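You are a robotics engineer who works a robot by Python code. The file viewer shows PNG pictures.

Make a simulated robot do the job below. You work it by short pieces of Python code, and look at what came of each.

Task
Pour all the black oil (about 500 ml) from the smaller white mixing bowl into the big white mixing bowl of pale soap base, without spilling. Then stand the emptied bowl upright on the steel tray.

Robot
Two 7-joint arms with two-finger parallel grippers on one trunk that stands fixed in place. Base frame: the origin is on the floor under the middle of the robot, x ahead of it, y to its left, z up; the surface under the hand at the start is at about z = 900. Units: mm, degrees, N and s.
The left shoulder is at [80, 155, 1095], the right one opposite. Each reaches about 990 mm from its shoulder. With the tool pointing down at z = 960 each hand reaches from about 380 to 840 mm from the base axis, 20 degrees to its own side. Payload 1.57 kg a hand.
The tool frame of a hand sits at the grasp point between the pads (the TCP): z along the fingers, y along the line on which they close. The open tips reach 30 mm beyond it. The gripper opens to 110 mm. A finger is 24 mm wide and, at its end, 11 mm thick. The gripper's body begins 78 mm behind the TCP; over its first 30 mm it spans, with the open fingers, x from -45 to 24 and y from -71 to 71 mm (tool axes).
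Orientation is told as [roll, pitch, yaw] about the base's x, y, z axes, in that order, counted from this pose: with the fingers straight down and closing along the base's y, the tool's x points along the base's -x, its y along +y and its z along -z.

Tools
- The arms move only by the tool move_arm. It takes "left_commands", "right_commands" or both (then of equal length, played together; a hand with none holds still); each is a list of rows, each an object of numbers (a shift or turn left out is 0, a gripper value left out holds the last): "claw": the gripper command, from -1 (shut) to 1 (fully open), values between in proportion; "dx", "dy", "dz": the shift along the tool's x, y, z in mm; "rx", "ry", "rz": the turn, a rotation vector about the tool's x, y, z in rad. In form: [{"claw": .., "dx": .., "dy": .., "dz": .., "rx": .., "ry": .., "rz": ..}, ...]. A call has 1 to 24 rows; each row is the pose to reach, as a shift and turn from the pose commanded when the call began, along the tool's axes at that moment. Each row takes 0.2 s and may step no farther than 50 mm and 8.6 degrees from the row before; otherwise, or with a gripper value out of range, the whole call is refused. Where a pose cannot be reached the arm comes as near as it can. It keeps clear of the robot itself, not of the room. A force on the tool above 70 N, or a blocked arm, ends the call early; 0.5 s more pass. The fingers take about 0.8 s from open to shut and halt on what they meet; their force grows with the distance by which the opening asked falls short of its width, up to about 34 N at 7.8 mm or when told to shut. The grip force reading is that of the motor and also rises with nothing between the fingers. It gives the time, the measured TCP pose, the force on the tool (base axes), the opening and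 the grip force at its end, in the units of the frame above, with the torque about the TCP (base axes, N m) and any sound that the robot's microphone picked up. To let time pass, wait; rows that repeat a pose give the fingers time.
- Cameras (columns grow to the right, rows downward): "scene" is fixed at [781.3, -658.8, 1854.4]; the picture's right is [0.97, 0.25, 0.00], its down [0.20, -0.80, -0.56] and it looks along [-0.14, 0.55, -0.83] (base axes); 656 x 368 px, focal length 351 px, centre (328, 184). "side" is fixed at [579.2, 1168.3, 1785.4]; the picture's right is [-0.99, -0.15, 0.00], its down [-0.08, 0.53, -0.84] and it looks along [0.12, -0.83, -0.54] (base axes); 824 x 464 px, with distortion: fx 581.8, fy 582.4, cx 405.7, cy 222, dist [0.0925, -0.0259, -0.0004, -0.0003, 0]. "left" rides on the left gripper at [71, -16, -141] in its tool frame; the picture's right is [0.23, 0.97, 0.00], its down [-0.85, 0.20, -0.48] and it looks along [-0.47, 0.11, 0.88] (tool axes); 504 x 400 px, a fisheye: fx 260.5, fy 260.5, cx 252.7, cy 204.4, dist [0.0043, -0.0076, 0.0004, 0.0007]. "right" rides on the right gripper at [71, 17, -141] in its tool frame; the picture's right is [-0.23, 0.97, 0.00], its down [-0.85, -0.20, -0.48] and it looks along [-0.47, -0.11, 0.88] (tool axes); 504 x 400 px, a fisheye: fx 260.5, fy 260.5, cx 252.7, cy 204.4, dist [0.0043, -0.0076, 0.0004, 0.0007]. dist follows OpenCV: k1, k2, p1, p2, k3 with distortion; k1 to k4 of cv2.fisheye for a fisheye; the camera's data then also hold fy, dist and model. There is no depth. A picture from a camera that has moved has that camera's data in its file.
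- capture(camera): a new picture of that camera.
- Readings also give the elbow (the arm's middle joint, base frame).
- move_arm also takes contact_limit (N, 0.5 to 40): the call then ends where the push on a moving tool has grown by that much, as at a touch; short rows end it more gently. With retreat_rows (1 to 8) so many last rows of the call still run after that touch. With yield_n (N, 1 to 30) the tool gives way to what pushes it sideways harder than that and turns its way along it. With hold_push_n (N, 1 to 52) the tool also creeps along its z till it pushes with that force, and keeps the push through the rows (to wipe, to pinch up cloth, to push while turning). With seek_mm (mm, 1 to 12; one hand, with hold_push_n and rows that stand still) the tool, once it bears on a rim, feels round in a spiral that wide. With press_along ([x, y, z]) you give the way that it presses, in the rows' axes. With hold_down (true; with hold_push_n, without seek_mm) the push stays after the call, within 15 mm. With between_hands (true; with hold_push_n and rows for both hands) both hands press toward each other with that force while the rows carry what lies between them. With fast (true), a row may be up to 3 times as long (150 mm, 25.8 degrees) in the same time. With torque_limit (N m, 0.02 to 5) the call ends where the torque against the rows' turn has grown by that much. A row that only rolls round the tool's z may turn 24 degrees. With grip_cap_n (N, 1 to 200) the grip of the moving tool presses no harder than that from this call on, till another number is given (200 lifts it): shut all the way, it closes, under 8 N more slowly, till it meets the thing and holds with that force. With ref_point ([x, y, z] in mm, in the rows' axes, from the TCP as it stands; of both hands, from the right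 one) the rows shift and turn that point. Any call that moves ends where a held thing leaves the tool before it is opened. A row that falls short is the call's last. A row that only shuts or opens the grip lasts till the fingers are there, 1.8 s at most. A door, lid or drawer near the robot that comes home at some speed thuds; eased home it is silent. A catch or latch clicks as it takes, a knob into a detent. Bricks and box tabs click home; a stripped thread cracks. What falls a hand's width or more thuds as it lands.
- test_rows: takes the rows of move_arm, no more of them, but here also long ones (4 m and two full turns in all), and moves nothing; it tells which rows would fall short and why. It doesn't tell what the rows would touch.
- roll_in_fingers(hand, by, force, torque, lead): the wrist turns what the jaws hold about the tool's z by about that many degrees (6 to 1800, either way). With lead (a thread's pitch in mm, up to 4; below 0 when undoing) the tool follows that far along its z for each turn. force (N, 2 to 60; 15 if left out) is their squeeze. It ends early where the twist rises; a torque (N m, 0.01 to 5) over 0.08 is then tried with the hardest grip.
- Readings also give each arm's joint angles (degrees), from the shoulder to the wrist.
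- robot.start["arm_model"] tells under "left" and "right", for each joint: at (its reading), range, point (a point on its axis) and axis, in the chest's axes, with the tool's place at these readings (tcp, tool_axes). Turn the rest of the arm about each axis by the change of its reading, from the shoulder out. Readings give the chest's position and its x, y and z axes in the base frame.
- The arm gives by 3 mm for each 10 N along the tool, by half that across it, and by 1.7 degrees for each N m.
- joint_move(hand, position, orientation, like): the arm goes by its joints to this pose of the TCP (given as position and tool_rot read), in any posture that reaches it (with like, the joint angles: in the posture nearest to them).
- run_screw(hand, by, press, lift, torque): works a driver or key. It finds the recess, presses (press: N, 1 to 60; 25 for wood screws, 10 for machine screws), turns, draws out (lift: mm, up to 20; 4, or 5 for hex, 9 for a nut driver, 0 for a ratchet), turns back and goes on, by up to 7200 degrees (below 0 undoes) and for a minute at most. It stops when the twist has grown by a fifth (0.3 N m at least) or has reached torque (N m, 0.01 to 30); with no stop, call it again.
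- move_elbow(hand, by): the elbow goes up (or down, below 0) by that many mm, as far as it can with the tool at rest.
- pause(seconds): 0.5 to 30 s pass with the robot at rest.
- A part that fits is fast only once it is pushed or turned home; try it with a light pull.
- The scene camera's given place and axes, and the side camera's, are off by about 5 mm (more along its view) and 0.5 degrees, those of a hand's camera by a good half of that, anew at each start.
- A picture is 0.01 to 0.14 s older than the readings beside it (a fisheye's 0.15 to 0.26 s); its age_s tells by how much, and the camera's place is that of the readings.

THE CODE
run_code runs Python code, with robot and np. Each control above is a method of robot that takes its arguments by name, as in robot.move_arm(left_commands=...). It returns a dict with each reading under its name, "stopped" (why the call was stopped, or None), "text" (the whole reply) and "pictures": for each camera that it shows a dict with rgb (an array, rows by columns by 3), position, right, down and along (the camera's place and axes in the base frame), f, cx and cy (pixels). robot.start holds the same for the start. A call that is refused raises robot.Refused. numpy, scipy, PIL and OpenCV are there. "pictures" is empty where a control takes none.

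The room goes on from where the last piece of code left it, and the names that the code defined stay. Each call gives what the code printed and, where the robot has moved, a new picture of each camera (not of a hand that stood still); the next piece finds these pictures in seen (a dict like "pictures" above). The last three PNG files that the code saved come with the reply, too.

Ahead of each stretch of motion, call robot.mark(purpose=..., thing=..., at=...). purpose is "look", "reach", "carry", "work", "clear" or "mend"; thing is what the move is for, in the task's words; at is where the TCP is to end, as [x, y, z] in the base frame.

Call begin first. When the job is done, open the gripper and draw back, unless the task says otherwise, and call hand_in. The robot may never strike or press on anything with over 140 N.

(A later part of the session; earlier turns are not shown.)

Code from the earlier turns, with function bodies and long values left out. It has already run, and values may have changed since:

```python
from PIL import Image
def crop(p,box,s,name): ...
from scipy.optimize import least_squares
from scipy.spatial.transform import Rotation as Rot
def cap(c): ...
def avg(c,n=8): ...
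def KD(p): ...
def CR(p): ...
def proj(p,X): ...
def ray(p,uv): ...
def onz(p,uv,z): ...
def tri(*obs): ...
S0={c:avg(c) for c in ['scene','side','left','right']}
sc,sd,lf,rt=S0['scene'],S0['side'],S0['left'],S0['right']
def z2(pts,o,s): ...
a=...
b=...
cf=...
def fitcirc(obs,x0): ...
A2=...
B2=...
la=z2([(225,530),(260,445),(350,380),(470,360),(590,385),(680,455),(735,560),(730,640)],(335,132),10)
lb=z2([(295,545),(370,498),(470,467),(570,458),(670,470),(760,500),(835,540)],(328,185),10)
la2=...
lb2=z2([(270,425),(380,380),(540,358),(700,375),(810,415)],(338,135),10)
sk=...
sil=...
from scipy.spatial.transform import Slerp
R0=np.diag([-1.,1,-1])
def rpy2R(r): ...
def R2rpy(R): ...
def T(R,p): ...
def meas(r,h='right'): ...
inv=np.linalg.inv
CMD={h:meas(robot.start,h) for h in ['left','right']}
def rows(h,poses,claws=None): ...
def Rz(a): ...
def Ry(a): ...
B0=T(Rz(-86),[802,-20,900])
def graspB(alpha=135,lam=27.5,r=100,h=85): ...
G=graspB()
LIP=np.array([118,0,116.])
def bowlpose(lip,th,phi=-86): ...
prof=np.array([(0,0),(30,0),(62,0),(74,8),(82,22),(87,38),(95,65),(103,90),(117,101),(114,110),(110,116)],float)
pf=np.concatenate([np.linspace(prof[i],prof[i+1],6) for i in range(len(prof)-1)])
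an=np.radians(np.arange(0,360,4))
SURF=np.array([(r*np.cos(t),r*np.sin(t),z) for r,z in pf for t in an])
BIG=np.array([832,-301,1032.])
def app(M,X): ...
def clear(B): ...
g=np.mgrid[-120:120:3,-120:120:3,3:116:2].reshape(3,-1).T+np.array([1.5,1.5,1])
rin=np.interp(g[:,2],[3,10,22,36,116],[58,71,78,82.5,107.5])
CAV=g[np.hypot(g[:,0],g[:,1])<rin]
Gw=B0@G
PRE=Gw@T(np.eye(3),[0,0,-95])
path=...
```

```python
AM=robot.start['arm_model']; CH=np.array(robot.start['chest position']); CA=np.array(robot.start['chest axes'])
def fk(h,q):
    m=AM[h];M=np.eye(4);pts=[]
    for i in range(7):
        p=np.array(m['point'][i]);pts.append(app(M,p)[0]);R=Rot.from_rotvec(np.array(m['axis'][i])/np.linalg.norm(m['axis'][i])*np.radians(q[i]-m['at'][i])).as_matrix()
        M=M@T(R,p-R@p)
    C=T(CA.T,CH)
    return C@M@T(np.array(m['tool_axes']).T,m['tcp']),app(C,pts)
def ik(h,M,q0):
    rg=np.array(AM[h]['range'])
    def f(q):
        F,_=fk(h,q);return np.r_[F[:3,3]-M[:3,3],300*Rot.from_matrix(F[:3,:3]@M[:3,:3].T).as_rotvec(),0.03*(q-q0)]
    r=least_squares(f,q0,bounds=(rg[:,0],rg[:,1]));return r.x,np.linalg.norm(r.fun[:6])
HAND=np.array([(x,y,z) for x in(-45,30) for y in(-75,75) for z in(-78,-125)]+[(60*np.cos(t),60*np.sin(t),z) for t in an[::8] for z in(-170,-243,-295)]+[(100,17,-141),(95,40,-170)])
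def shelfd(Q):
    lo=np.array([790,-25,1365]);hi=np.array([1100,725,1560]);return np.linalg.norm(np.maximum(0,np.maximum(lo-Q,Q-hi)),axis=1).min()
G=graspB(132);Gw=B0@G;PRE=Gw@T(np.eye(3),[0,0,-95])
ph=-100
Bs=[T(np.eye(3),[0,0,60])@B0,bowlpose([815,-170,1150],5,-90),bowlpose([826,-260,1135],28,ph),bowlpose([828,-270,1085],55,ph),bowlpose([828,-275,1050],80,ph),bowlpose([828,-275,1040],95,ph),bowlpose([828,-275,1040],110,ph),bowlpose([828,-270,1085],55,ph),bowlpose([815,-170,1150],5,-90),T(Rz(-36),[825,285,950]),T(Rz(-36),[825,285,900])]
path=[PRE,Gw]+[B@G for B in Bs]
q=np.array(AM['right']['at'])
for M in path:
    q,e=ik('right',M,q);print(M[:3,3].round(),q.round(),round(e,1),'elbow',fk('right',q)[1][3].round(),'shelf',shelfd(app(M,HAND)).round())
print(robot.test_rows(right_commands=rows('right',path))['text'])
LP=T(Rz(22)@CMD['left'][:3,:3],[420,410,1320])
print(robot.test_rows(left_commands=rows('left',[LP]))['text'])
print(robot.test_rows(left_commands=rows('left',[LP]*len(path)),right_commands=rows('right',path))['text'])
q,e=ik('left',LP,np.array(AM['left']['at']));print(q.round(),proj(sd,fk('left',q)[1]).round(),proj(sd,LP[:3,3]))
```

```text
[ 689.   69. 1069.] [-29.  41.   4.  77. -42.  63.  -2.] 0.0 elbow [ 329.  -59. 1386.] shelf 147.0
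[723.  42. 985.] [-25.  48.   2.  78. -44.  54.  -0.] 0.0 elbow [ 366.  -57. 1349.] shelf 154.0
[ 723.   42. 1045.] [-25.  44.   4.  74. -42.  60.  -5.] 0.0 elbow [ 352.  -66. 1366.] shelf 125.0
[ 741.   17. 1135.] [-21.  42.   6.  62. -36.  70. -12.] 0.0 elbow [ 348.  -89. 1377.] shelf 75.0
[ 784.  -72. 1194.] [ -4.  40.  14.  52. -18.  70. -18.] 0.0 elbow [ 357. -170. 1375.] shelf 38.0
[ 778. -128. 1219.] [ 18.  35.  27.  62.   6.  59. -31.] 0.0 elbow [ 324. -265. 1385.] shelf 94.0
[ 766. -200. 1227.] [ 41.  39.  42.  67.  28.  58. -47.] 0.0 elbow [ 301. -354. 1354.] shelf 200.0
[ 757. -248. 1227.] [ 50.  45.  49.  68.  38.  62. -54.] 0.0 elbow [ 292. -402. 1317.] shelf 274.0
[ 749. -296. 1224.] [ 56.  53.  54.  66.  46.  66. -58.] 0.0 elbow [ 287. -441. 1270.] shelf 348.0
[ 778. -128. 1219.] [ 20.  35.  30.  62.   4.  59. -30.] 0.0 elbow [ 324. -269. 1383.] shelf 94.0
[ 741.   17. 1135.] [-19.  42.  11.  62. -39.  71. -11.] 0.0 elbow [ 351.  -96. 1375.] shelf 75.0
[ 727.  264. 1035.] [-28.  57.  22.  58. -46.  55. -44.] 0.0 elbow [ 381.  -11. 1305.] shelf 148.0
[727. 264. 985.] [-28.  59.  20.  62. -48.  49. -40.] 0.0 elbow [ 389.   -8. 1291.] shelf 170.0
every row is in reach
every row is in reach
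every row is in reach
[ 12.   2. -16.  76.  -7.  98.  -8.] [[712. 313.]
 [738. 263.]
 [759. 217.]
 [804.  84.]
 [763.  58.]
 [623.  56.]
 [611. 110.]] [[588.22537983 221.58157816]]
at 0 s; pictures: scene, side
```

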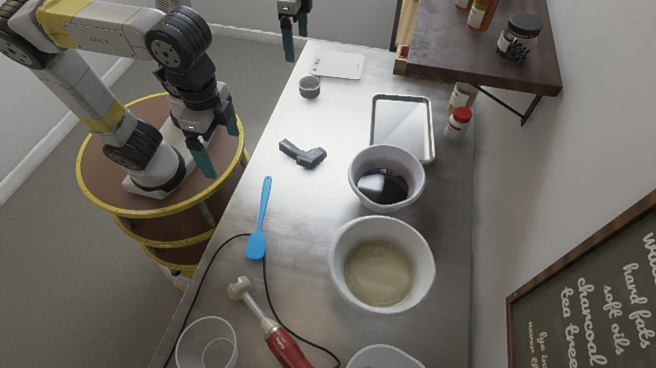

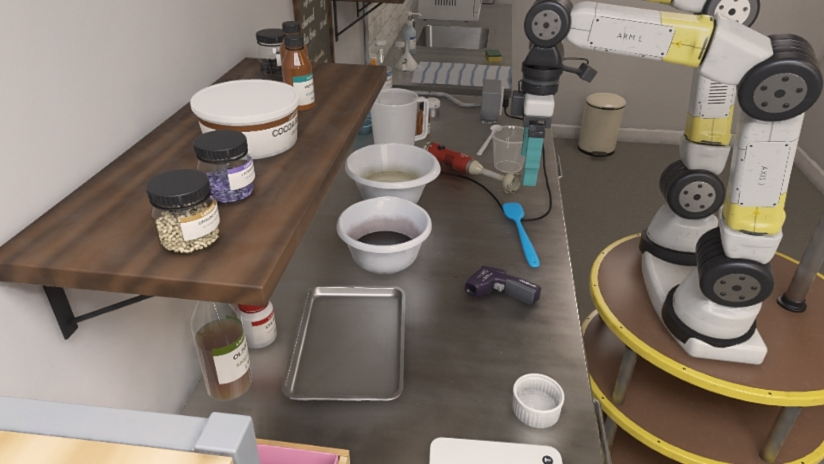

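```python
def ss(t): t=np.clip(t,0,1);return t*t*(3-2*t)
def lerp(A,B,s):
    return T(Slerp([0,1],Rot.from_matrix([A[:3,:3],B[:3,:3]]))(s).as_matrix(),A[:3,3]*(1-s)+B[:3,3]*s)
def go(right=None,left=None,rc=None,lc=None,**kw):
    global last
    a={}
    if right is not None:a['right_commands']=rows('right',right,rc)
    if left is not None:a['left_commands']=rows('left',left,lc)
    last=robot.move_arm(**a,**kw)
    for h,p in(('right',right),('left',left)):
        if p is not None: CMD[h]=p[-1].copy() if not last['stopped'] else meas(last,h)
    print({k:v for k,v in last.items() if k.startswith('right') or k in('stopped','time','sound')})
    return last
n=16
Rp=[lerp(CMD['right'],PRE,ss((i+1)/n)) for i in range(n)]
Lp=[lerp(CMD['left'],LP,ss((i+1)/11)) for i in range(n)]
print(min(shelfd(app(M,HAND)) for M in Rp))
robot.mark(purpose='reach',thing='smaller white mixing bowl',at=Gw[:3,3].round().tolist())
r=go(Rp,Lp,rc=[1-0.95*ss((i+1)/12) for i in range(n)])
print(r['text'])
```

```text
147.25162266535852
{'stopped': None, 'time': 4.4, 'right_position': [686.7, 70.2, 1071.6], 'right_tool_rot': [-27.5, 0.0, 52.0], 'right_force': [-1.0, -0.2, -0.3], 'right_moment': [0.03, 0.01, 0.01], 'right_gripper_width': 58.4, 'right_grasp_force': 0.1, 'right_joint angles': [-24.8, 40.3, 11.6, 78.4, -46.3, 65.3, 1.2], 'right_elbow': [330.6, -72.7, 1385.0], "right joints allow a turn about the tool's z of": [230.0, -180.0]}
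time: 4.4
left_position: [419.3, 409.1, 1321.5]
left_tool_rot: [-0.2, 0.0, 22.0]
left_force: [-0.6, 0.2, -0.9]
left_moment: [0.04, 0.03, 0.02]
left_gripper_width: 110.1
left_grasp_force: 0.1
left_joint angles: [11.8, 1.1, -16.3, 76.3, -7.6, 98.1, -7.4]
left_elbow: [119.4, 233.8, 1479.0]
right_position: [686.7, 70.2, 1071.6]
right_tool_rot: [-27.5, 0.0, 52.0]
right_force: [-1.0, -0.2, -0.3]
right_moment: [0.03, 0.01, 0.01]
right_gripper_width: 58.4
right_grasp_force: 0.1
right_joint angles: [-24.8, 40.3, 11.6, 78.4, -46.3, 65.3, 1.2]
right_elbow: [330.6, -72.7, 1385.0]
left joints allow a turn about the tool's z of: [160.0, -180.0]
right joints allow a turn about the tool's z of: [230.0, -180.0]
chest position: [83.2, 1.4, 1094.4]
chest axes: [[1.0, 0.0, -0.0028], [0.0, 1.0, -0.001], [0.0028, 0.001, 1.0]]
at 4 s; pictures: scene, right, left, side
```

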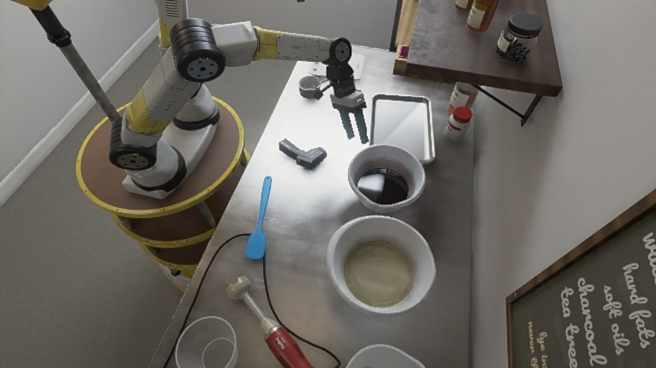

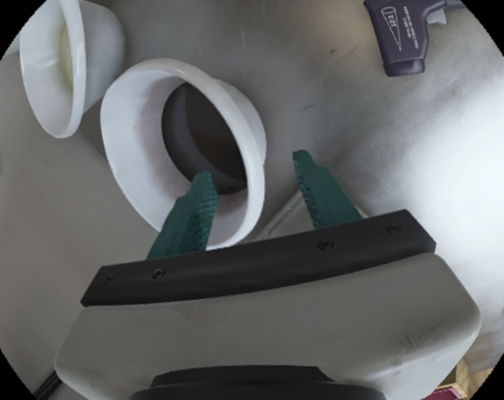

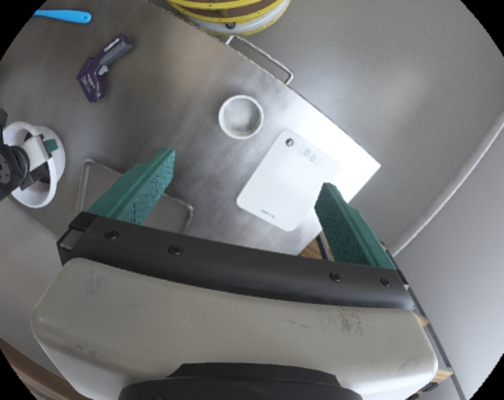

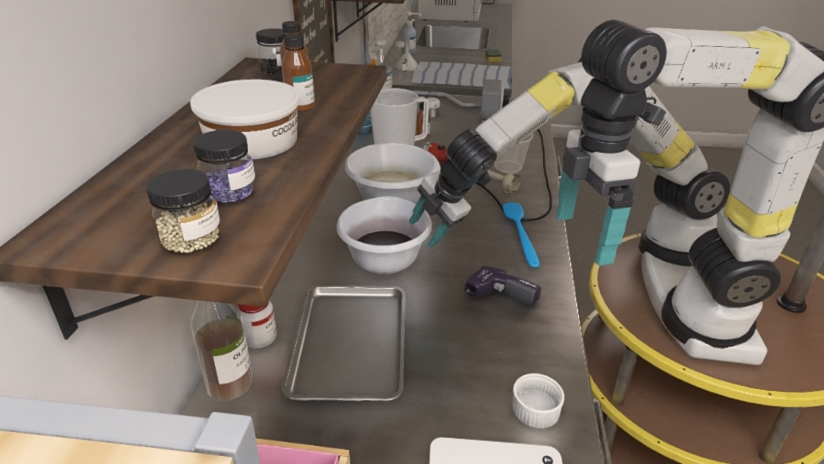

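```python
from PIL import ImageDraw
S1={c:avg(c,4) for c in ['scene','side','left','right']}
def circ(r,z,c=(0,0)): return np.c_[c[0]+r*np.cos(an),c[1]+r*np.sin(an),np.full(len(an),z)]
def over(p,box,s,name,sets):
    im=Image.fromarray(p['rgb']).crop(box);im=im.resize((im.width*s,im.height*s),Image.BICUBIC);d=ImageDraw.Draw(im)
    for Q,col in sets:
        for u,v in (proj(p,Q)-box[:2])*s: d.ellipse([u-1.5,v-1.5,u+1.5,v+1.5],fill=col)
    im.save(name)
def bsets(B): return [(app(B,circ(109.5,116)),'red'),(app(B,circ(116,101)),'blue'),(app(B,LIP),'lime'),(app(B,circ(64,0)),'orange'),(circ(124,BIG[2],BIG[:2]),'magenta')]
def fing(r):
    w=r['right_gripper_width']/2
    return (app(meas(r),[(x,y,z) for x in(-12,12) for y in(-w,w) for z in(30,15,0,-15,-30)]),'yellow')
st=bsets(B0)+[(app(B0,circ(81,33)),'cyan'),fing(r)]
over(S1['right'],(0,0,360,270),4,'a.png',st)
over(S1['scene'],(320,95,445,225),8,'b.png',st)
over(S1['side'],(328,165,480,285),8,'c.png',st)
print(CMD['right'][:3,3])
```

```text
[ 688.63195173   68.57282662 1069.26602915]
at 4 s; pictures: a.png, b.png, c.png
```

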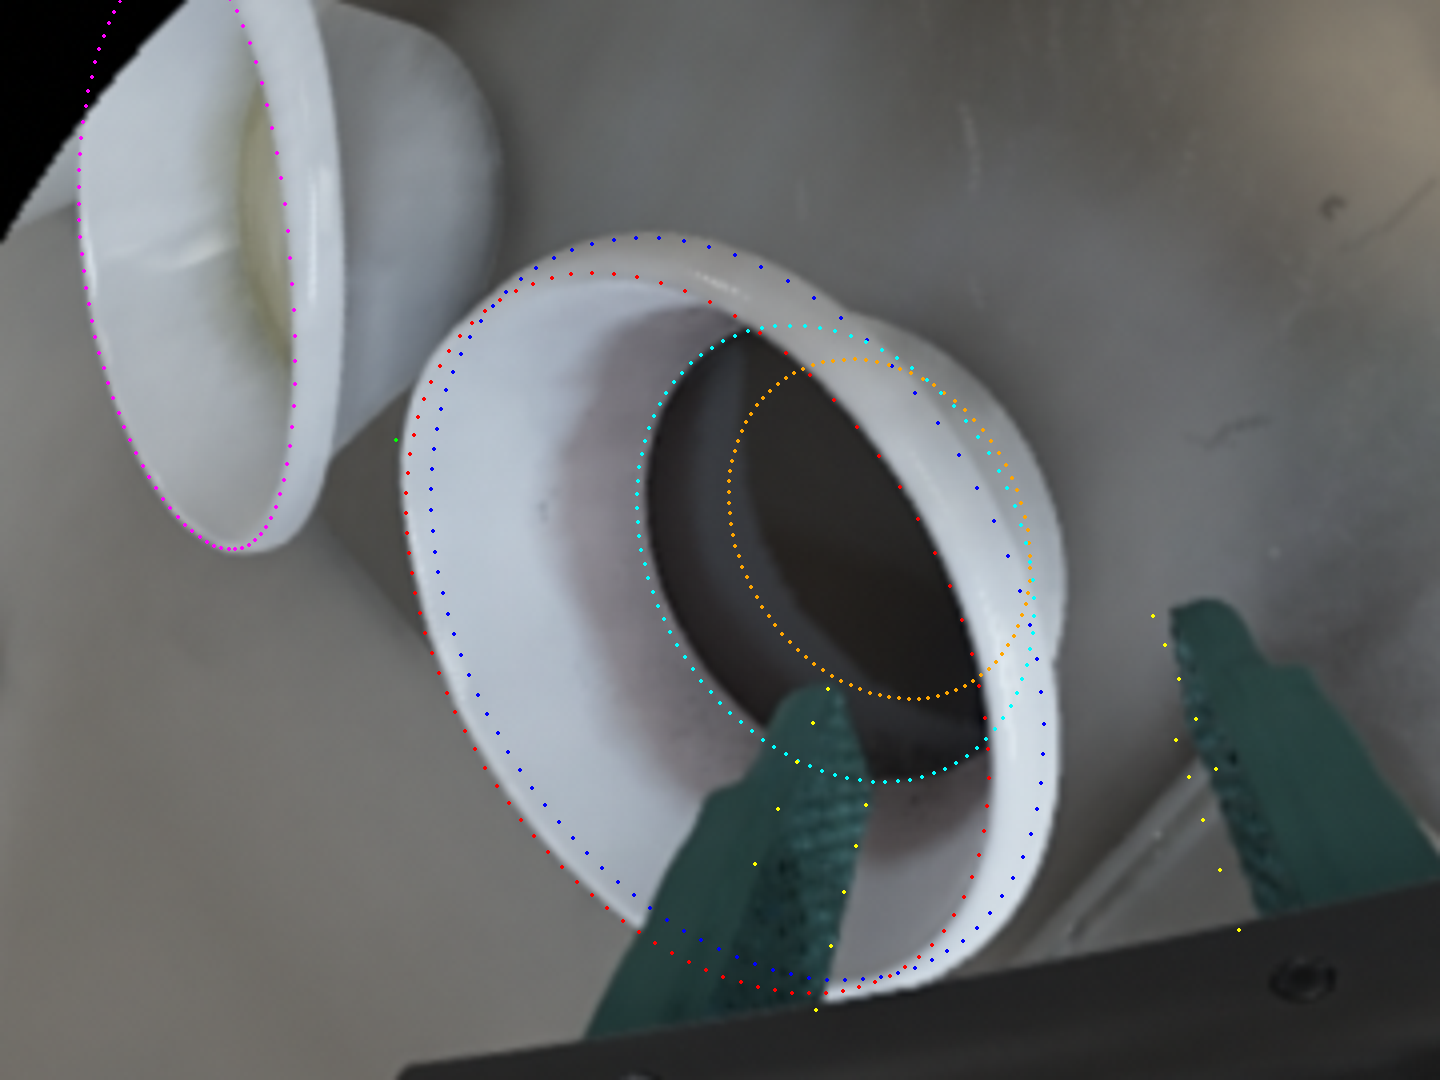

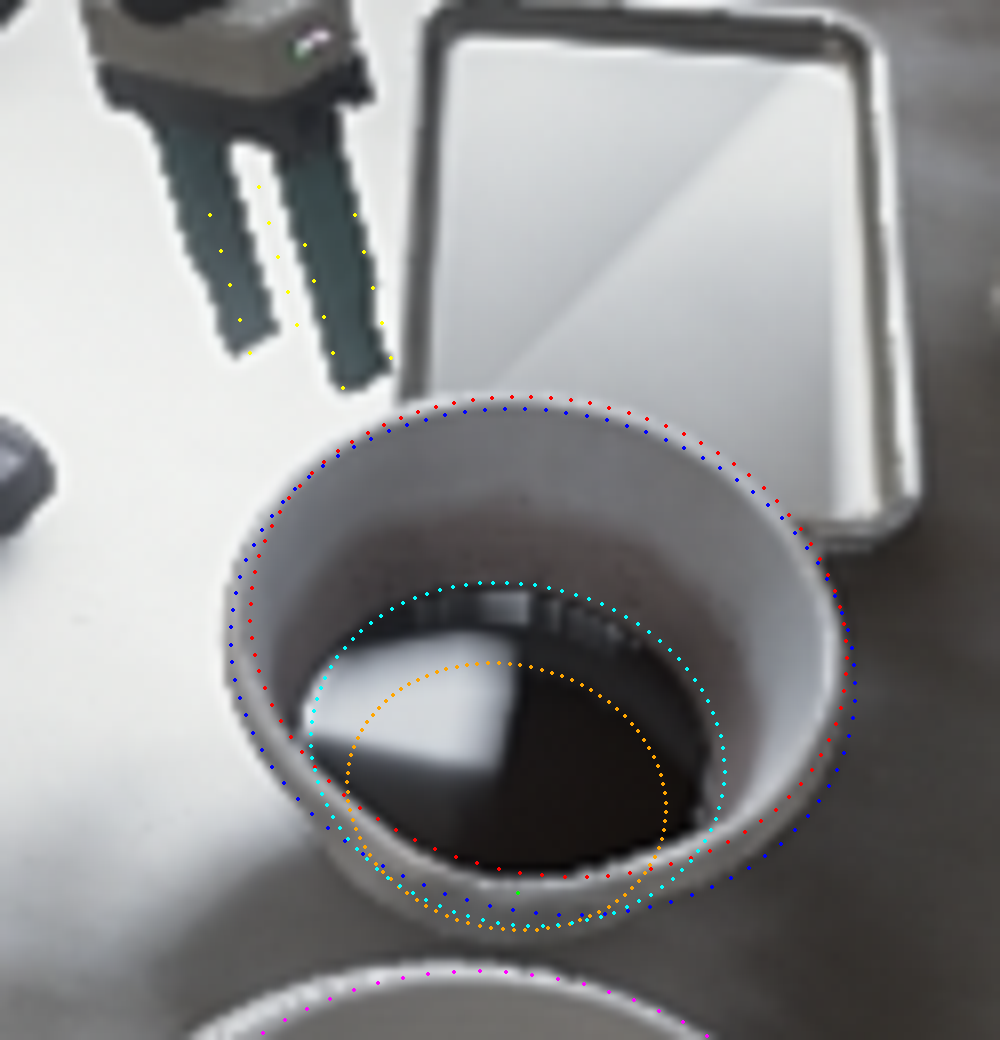

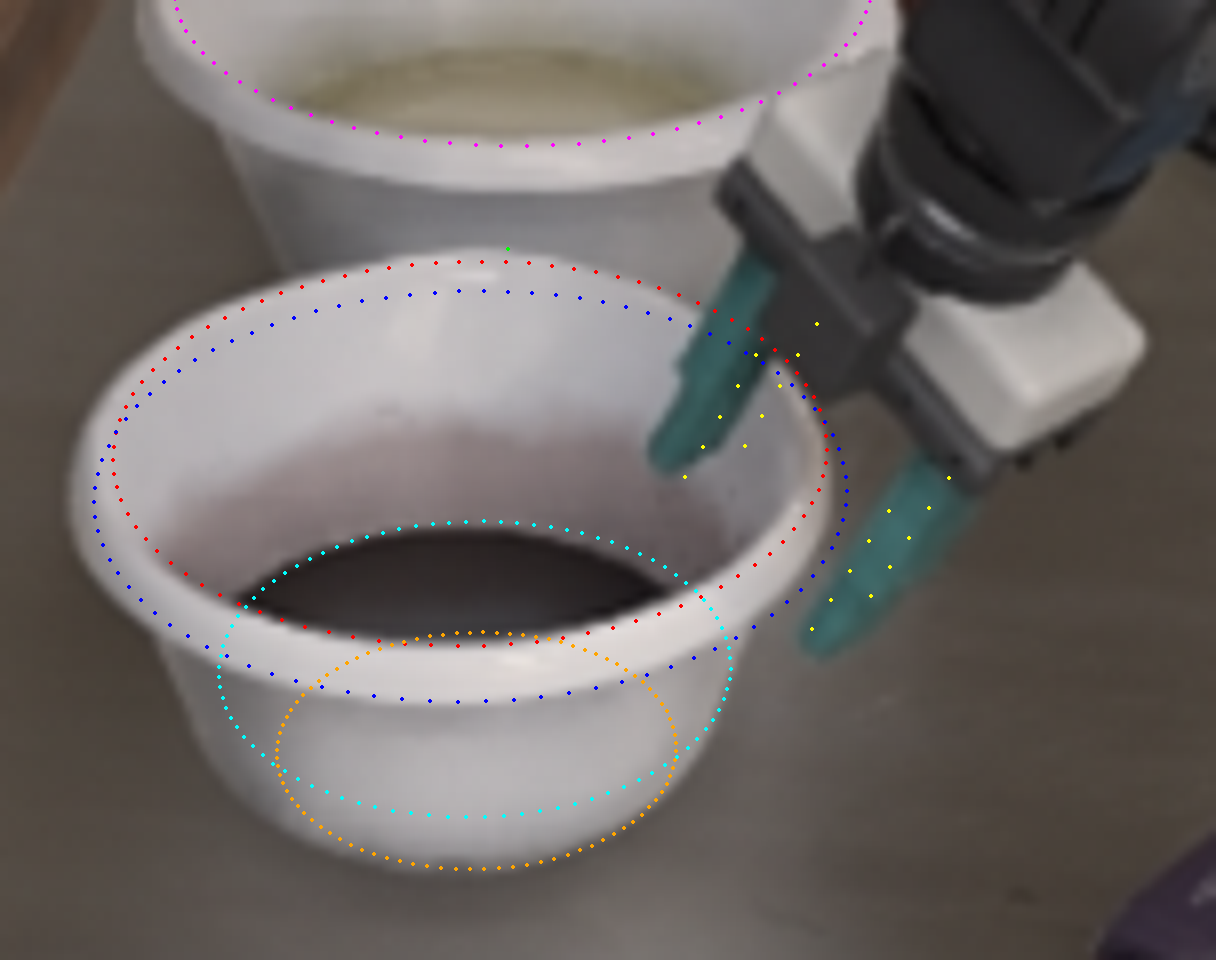

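```python
CMD['right'][:3,3]=0.3*CMD['right'][:3,3]+0.7*np.array(r['right_position'])
G=graspB(132,27.5,98.5,84);Gw=B0@G
n=8
Rp=[lerp(CMD['right'],Gw,ss((i+1)/n)) for i in range(n)]+[Gw]*3
rc=[0.05,0.05,0.03,0,-0.05,-0.12,-0.2,-0.3,-0.5,-0.65,-1]
r=go(Rp,rc=rc)
S2={c:avg(c,2) for c in ['scene','side','right']}
st=bsets(B0)+[(app(B0,circ(81,33)),'cyan'),fing(r)]
over(S2['right'],(0,0,400,300),3,'a.png',st)
over(S2['scene'],(320,105,445,225),7,'b.png',st)
over(S2['side'],(328,165,480,285),7,'c.png',st)
```

```text
{'stopped': None, 'time': 7.2, 'right_position': [724.0, 42.4, 985.9], 'right_tool_rot': [-27.3, -0.2, 51.8], 'right_force': [0.1, 0.0, -0.2], 'right_mean force': [-0.33, -0.02, 0.19], 'right_moment': [0.03, 0.08, 0.05], 'right_gripper_width': 16.1, 'right_grasp_force': 34.3, 'right_joint angles': [-21.4, 47.4, 8.7, 78.9, -49.2, 56.0, 2.6], 'right_elbow': [372.8, -73.9, 1347.4], "right joints allow a turn about the tool's z of": [230.0, -180.0]}
at 7 s; pictures: scene, right, side, a.png, b.png, c.png
```

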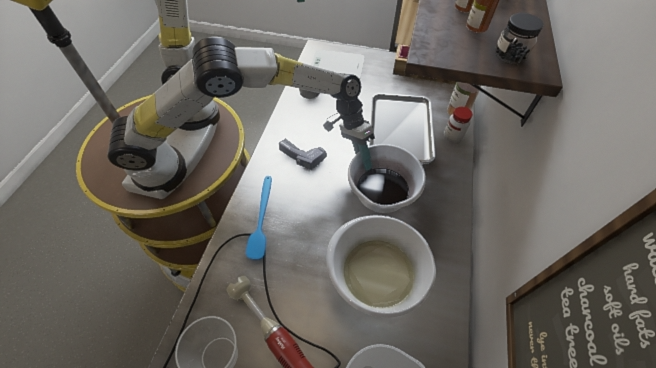

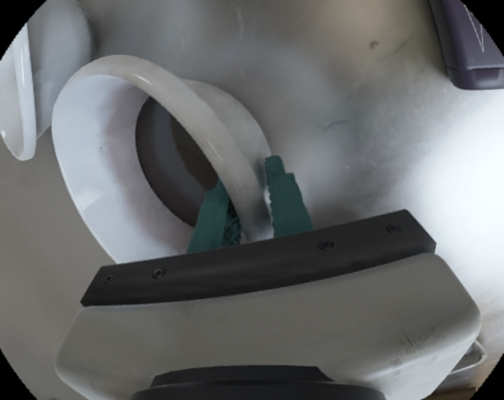

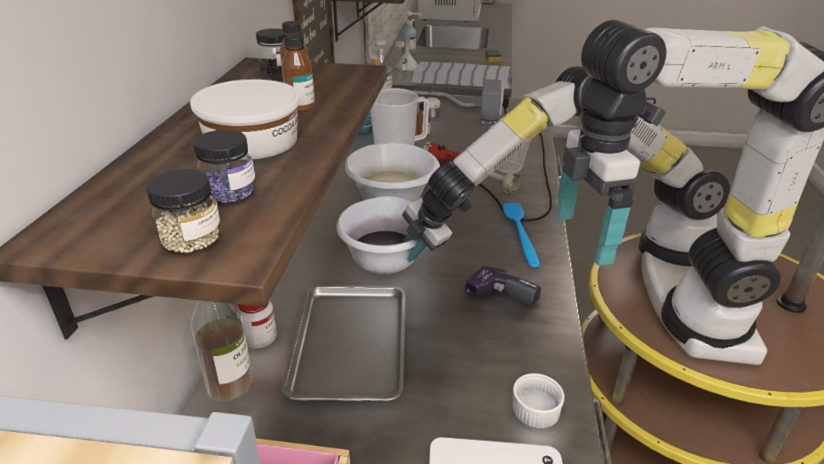

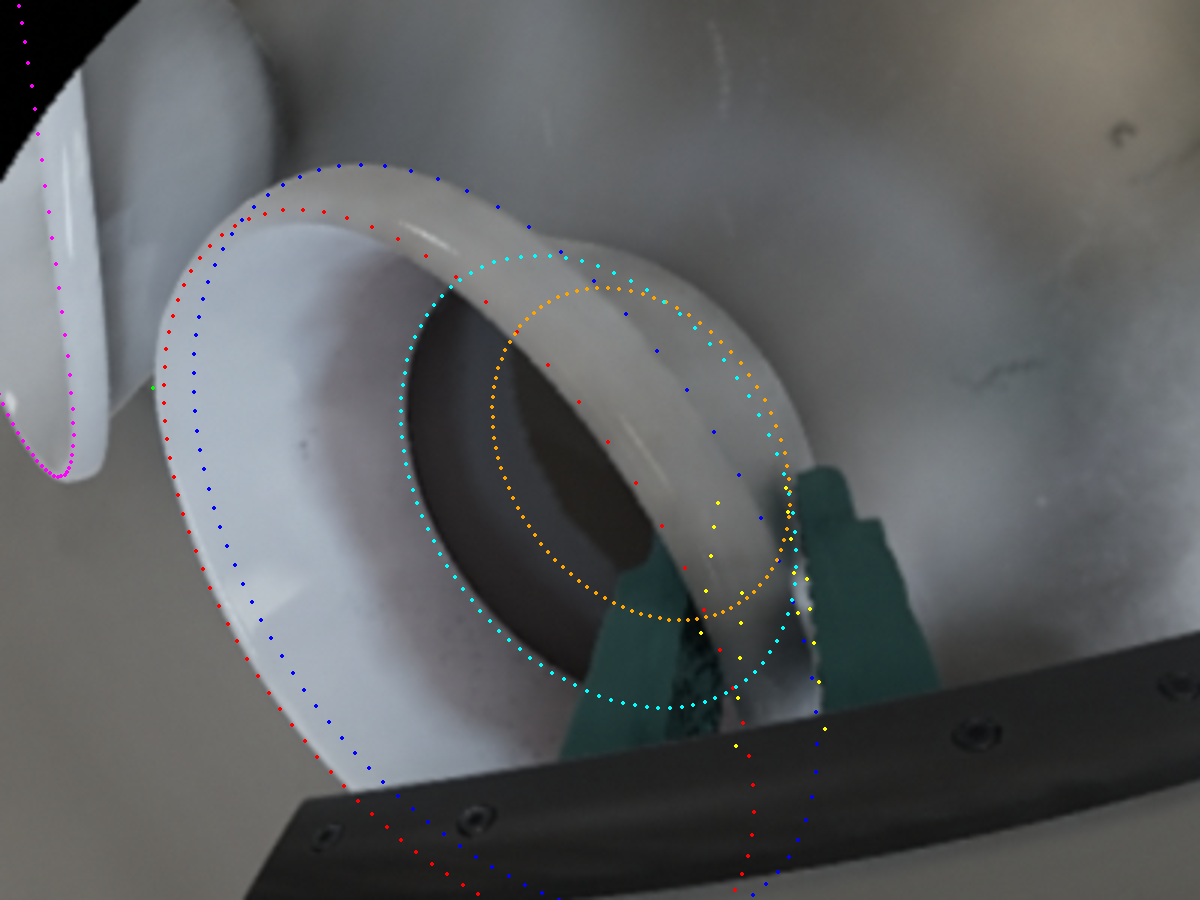

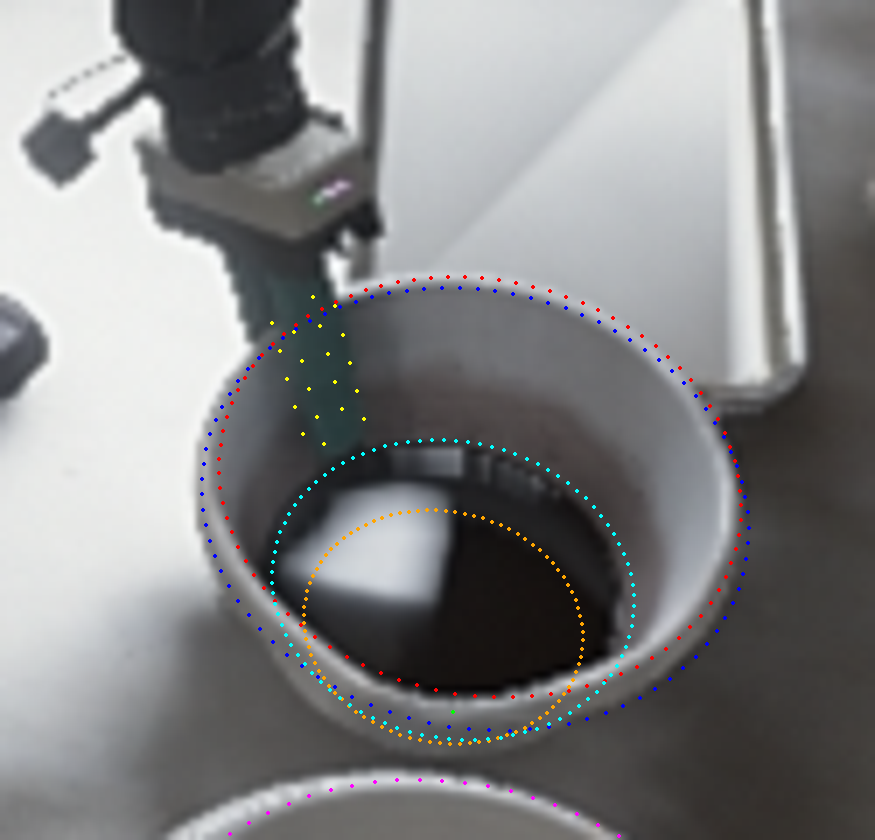

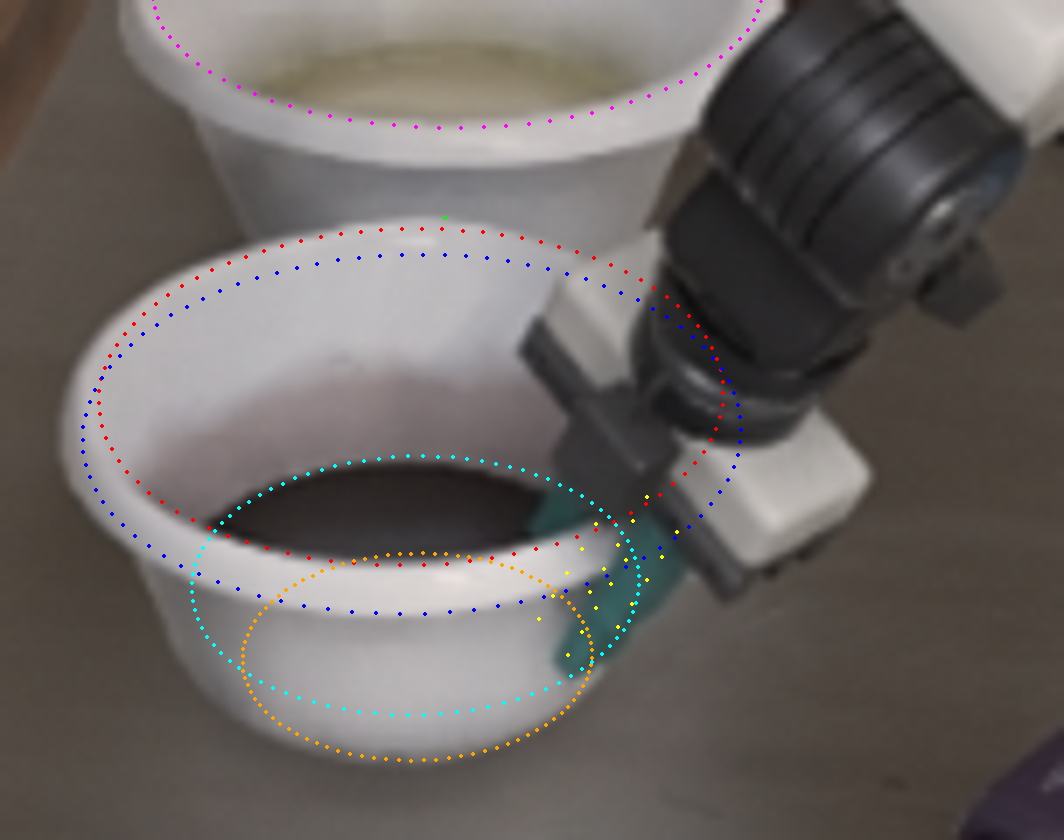

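```python
robot.mark(purpose='carry',thing='smaller white mixing bowl',at=(bowlpose([826,-265,1128],28,-88)@G)[:3,3].round().tolist())
def up(z,x=0,y=0): return T(np.eye(3),[x,y,z])
n=7
r=go([up(55*ss((i+1)/n))@Gw for i in range(n)])
def look(bs=(300,95,460,325),bd=(310,90,480,290)):
    global S
    S={c:avg(c,2) for c in ['scene','side','right']}
    B=meas(last)@inv(G)
    st=bsets(B)
    over(S['right'],(0,0,400,300),3,'a.png',st)
    over(S['scene'],bs,5,'b.png',st)
    over(S['side'],bd,5,'c.png',st)
    print('lip',app(B,LIP).round(),'tilt',np.degrees(np.arccos(B[2,2])).round(1))
look()
```

```text
{'stopped': None, 'time': 8.9, 'right_position': [722.2, 41.9, 1039.4], 'right_tool_rot': [-27.6, 0.0, 52.0], 'right_force': [-0.4, -0.4, -6.5], 'right_moment': [0.42, 0.5, -0.01], 'right_gripper_width': 16.5, 'right_grasp_force': 34.2, 'right_joint angles': [-21.8, 44.1, 9.8, 75.8, -46.8, 61.5, -1.6], 'right_elbow': [357.4, -79.3, 1364.6], "right joints allow a turn about the tool's z of": [230.0, -180.0]}
lip [[ 808. -136. 1072.]] tilt 0.1
at 9 s; pictures: scene, right, side, a.png, b.png, c.png
```

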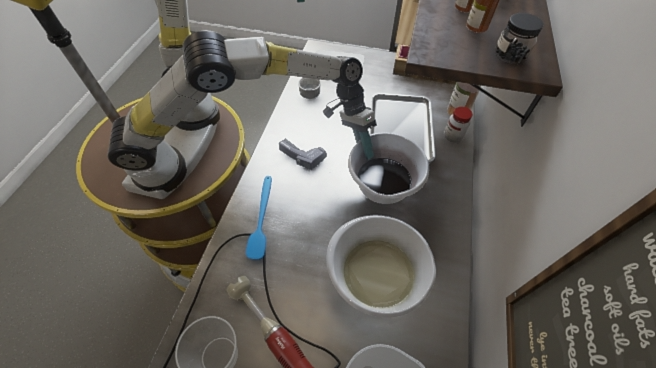

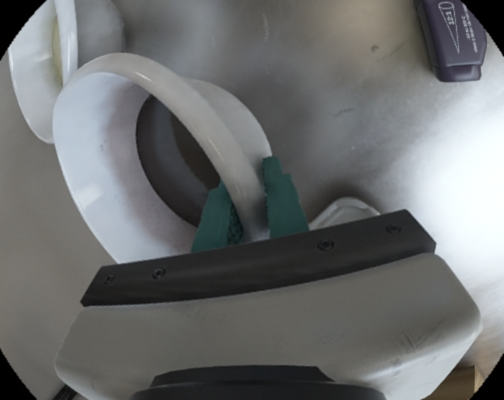

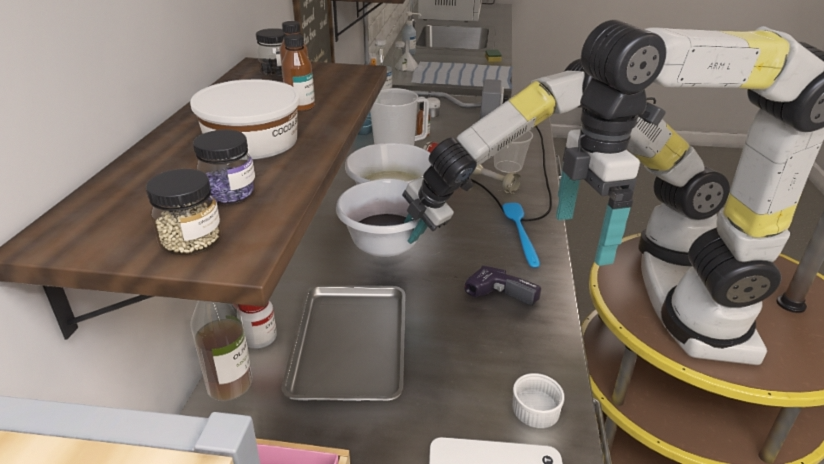

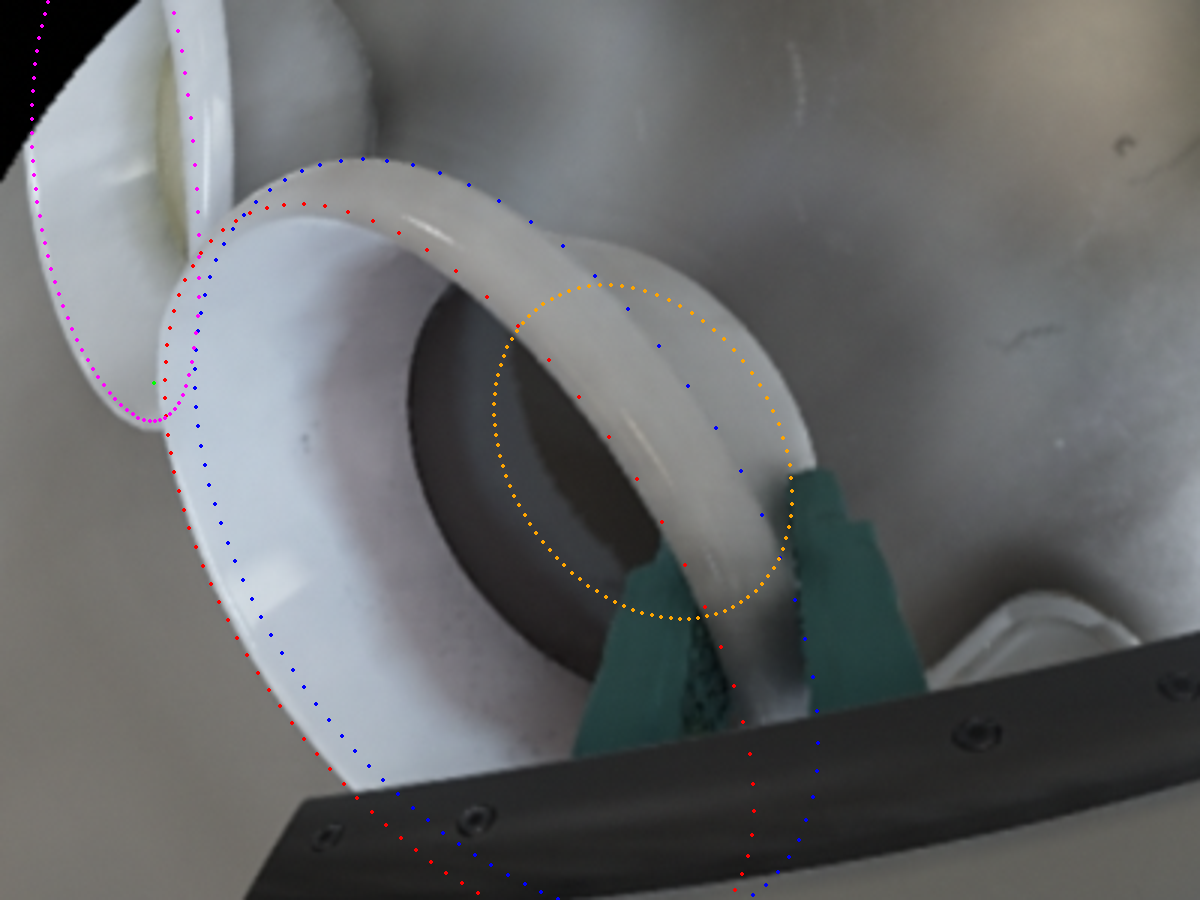

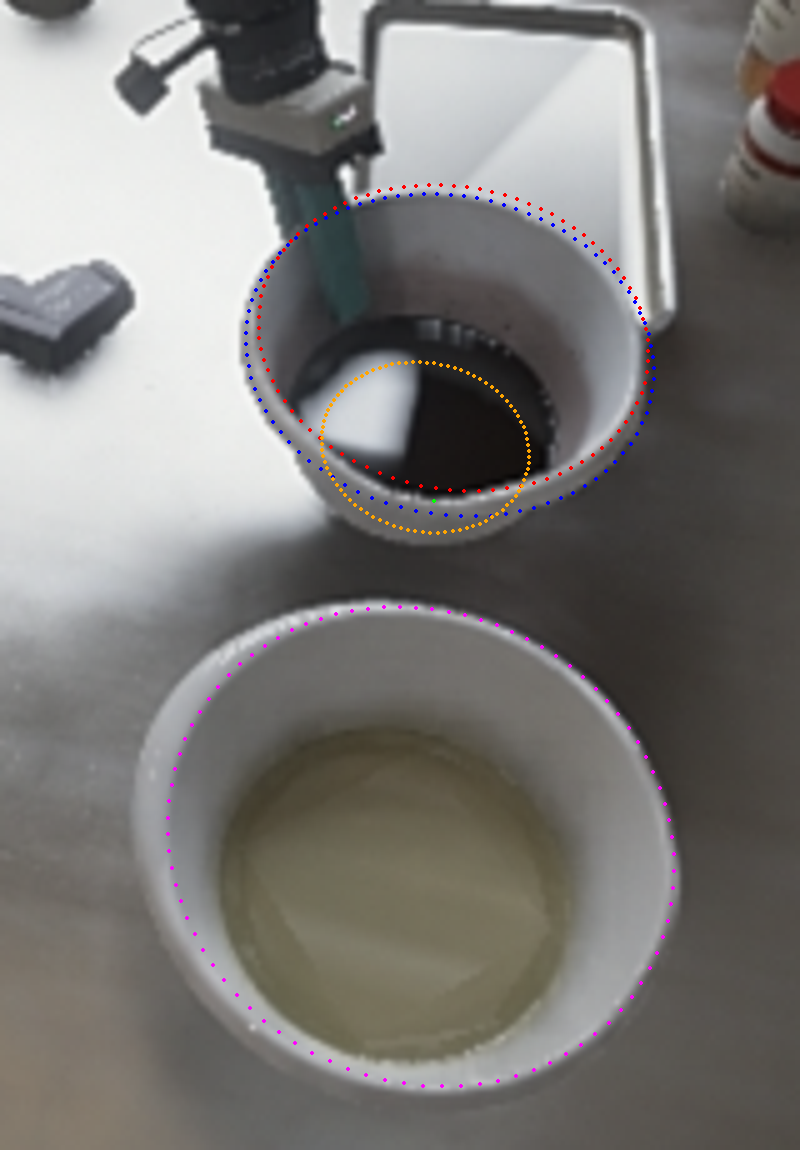

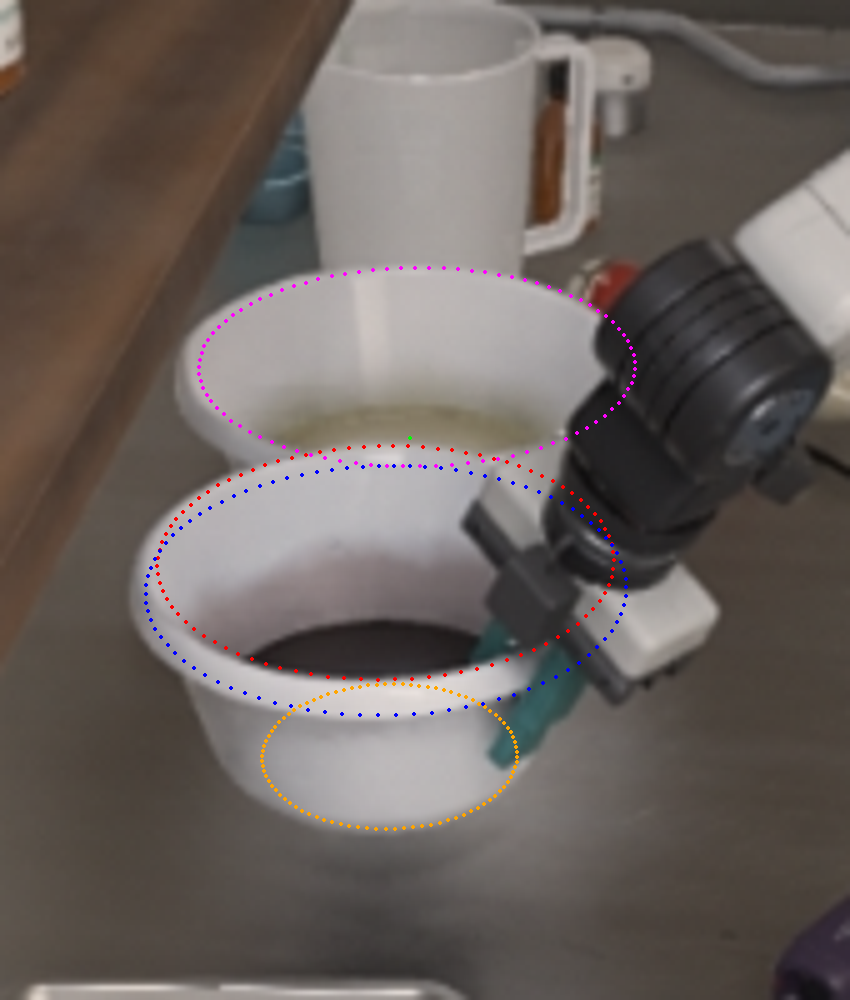

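```python
def bez(P,s):
    P=np.array(P,float)
    while len(P)>1:P=P[:-1]*(1-s)+P[1:]*s
    return P[0]
l0=app(CMD['right']@inv(G),LIP)[0]
K=[list(l0)+[0,-86],[808,-140,1160,0,-86],[820,-225,1160,12,-87],[828,-280,1127,30,-88]]
n=20
ks=[bez(K,ss((i+1)/n)) for i in range(n)]
Bs=[bowlpose(k[:3],k[3],k[4]) for k in ks]
cl=[round(clear(B)) for B in Bs];sh=[round(shelfd(app(B@G,HAND))) for B in Bs];print(cl,sh)
assert min(cl)>=20 and min(sh)>45
r=go([B@G for B in Bs]);look()
```

```text
[48, 51, 54, 55, 55, 55, 53, 50, 48, 45, 40, 35, 30, 27, 25, 24, 23, 23, 23, 23] [125, 123, 121, 118, 111, 104, 98, 94, 90, 79, 70, 62, 58, 63, 64, 72, 82, 91, 97, 98]
{'stopped': None, 'time': 13.3, 'right_position': [747.8, -108.2, 1191.0], 'right_tool_rot': [-6.7, -21.8, 45.8], 'right_force': [-0.3, -0.4, -6.2], 'right_moment': [0.38, 0.46, 0.03], 'right_gripper_width': 16.5, 'right_grasp_force': 33.6, 'right_joint angles': [10.2, 32.6, 27.3, 65.5, -17.6, 65.1, -30.7], 'right_elbow': [318.9, -228.6, 1397.6], "right joints allow a turn about the tool's z of": [220.0, -160.0]}
lip [[ 827. -281. 1128.]] tilt 29.8
at 15 s; pictures: scene, right, side, a.png, b.png, c.png
```

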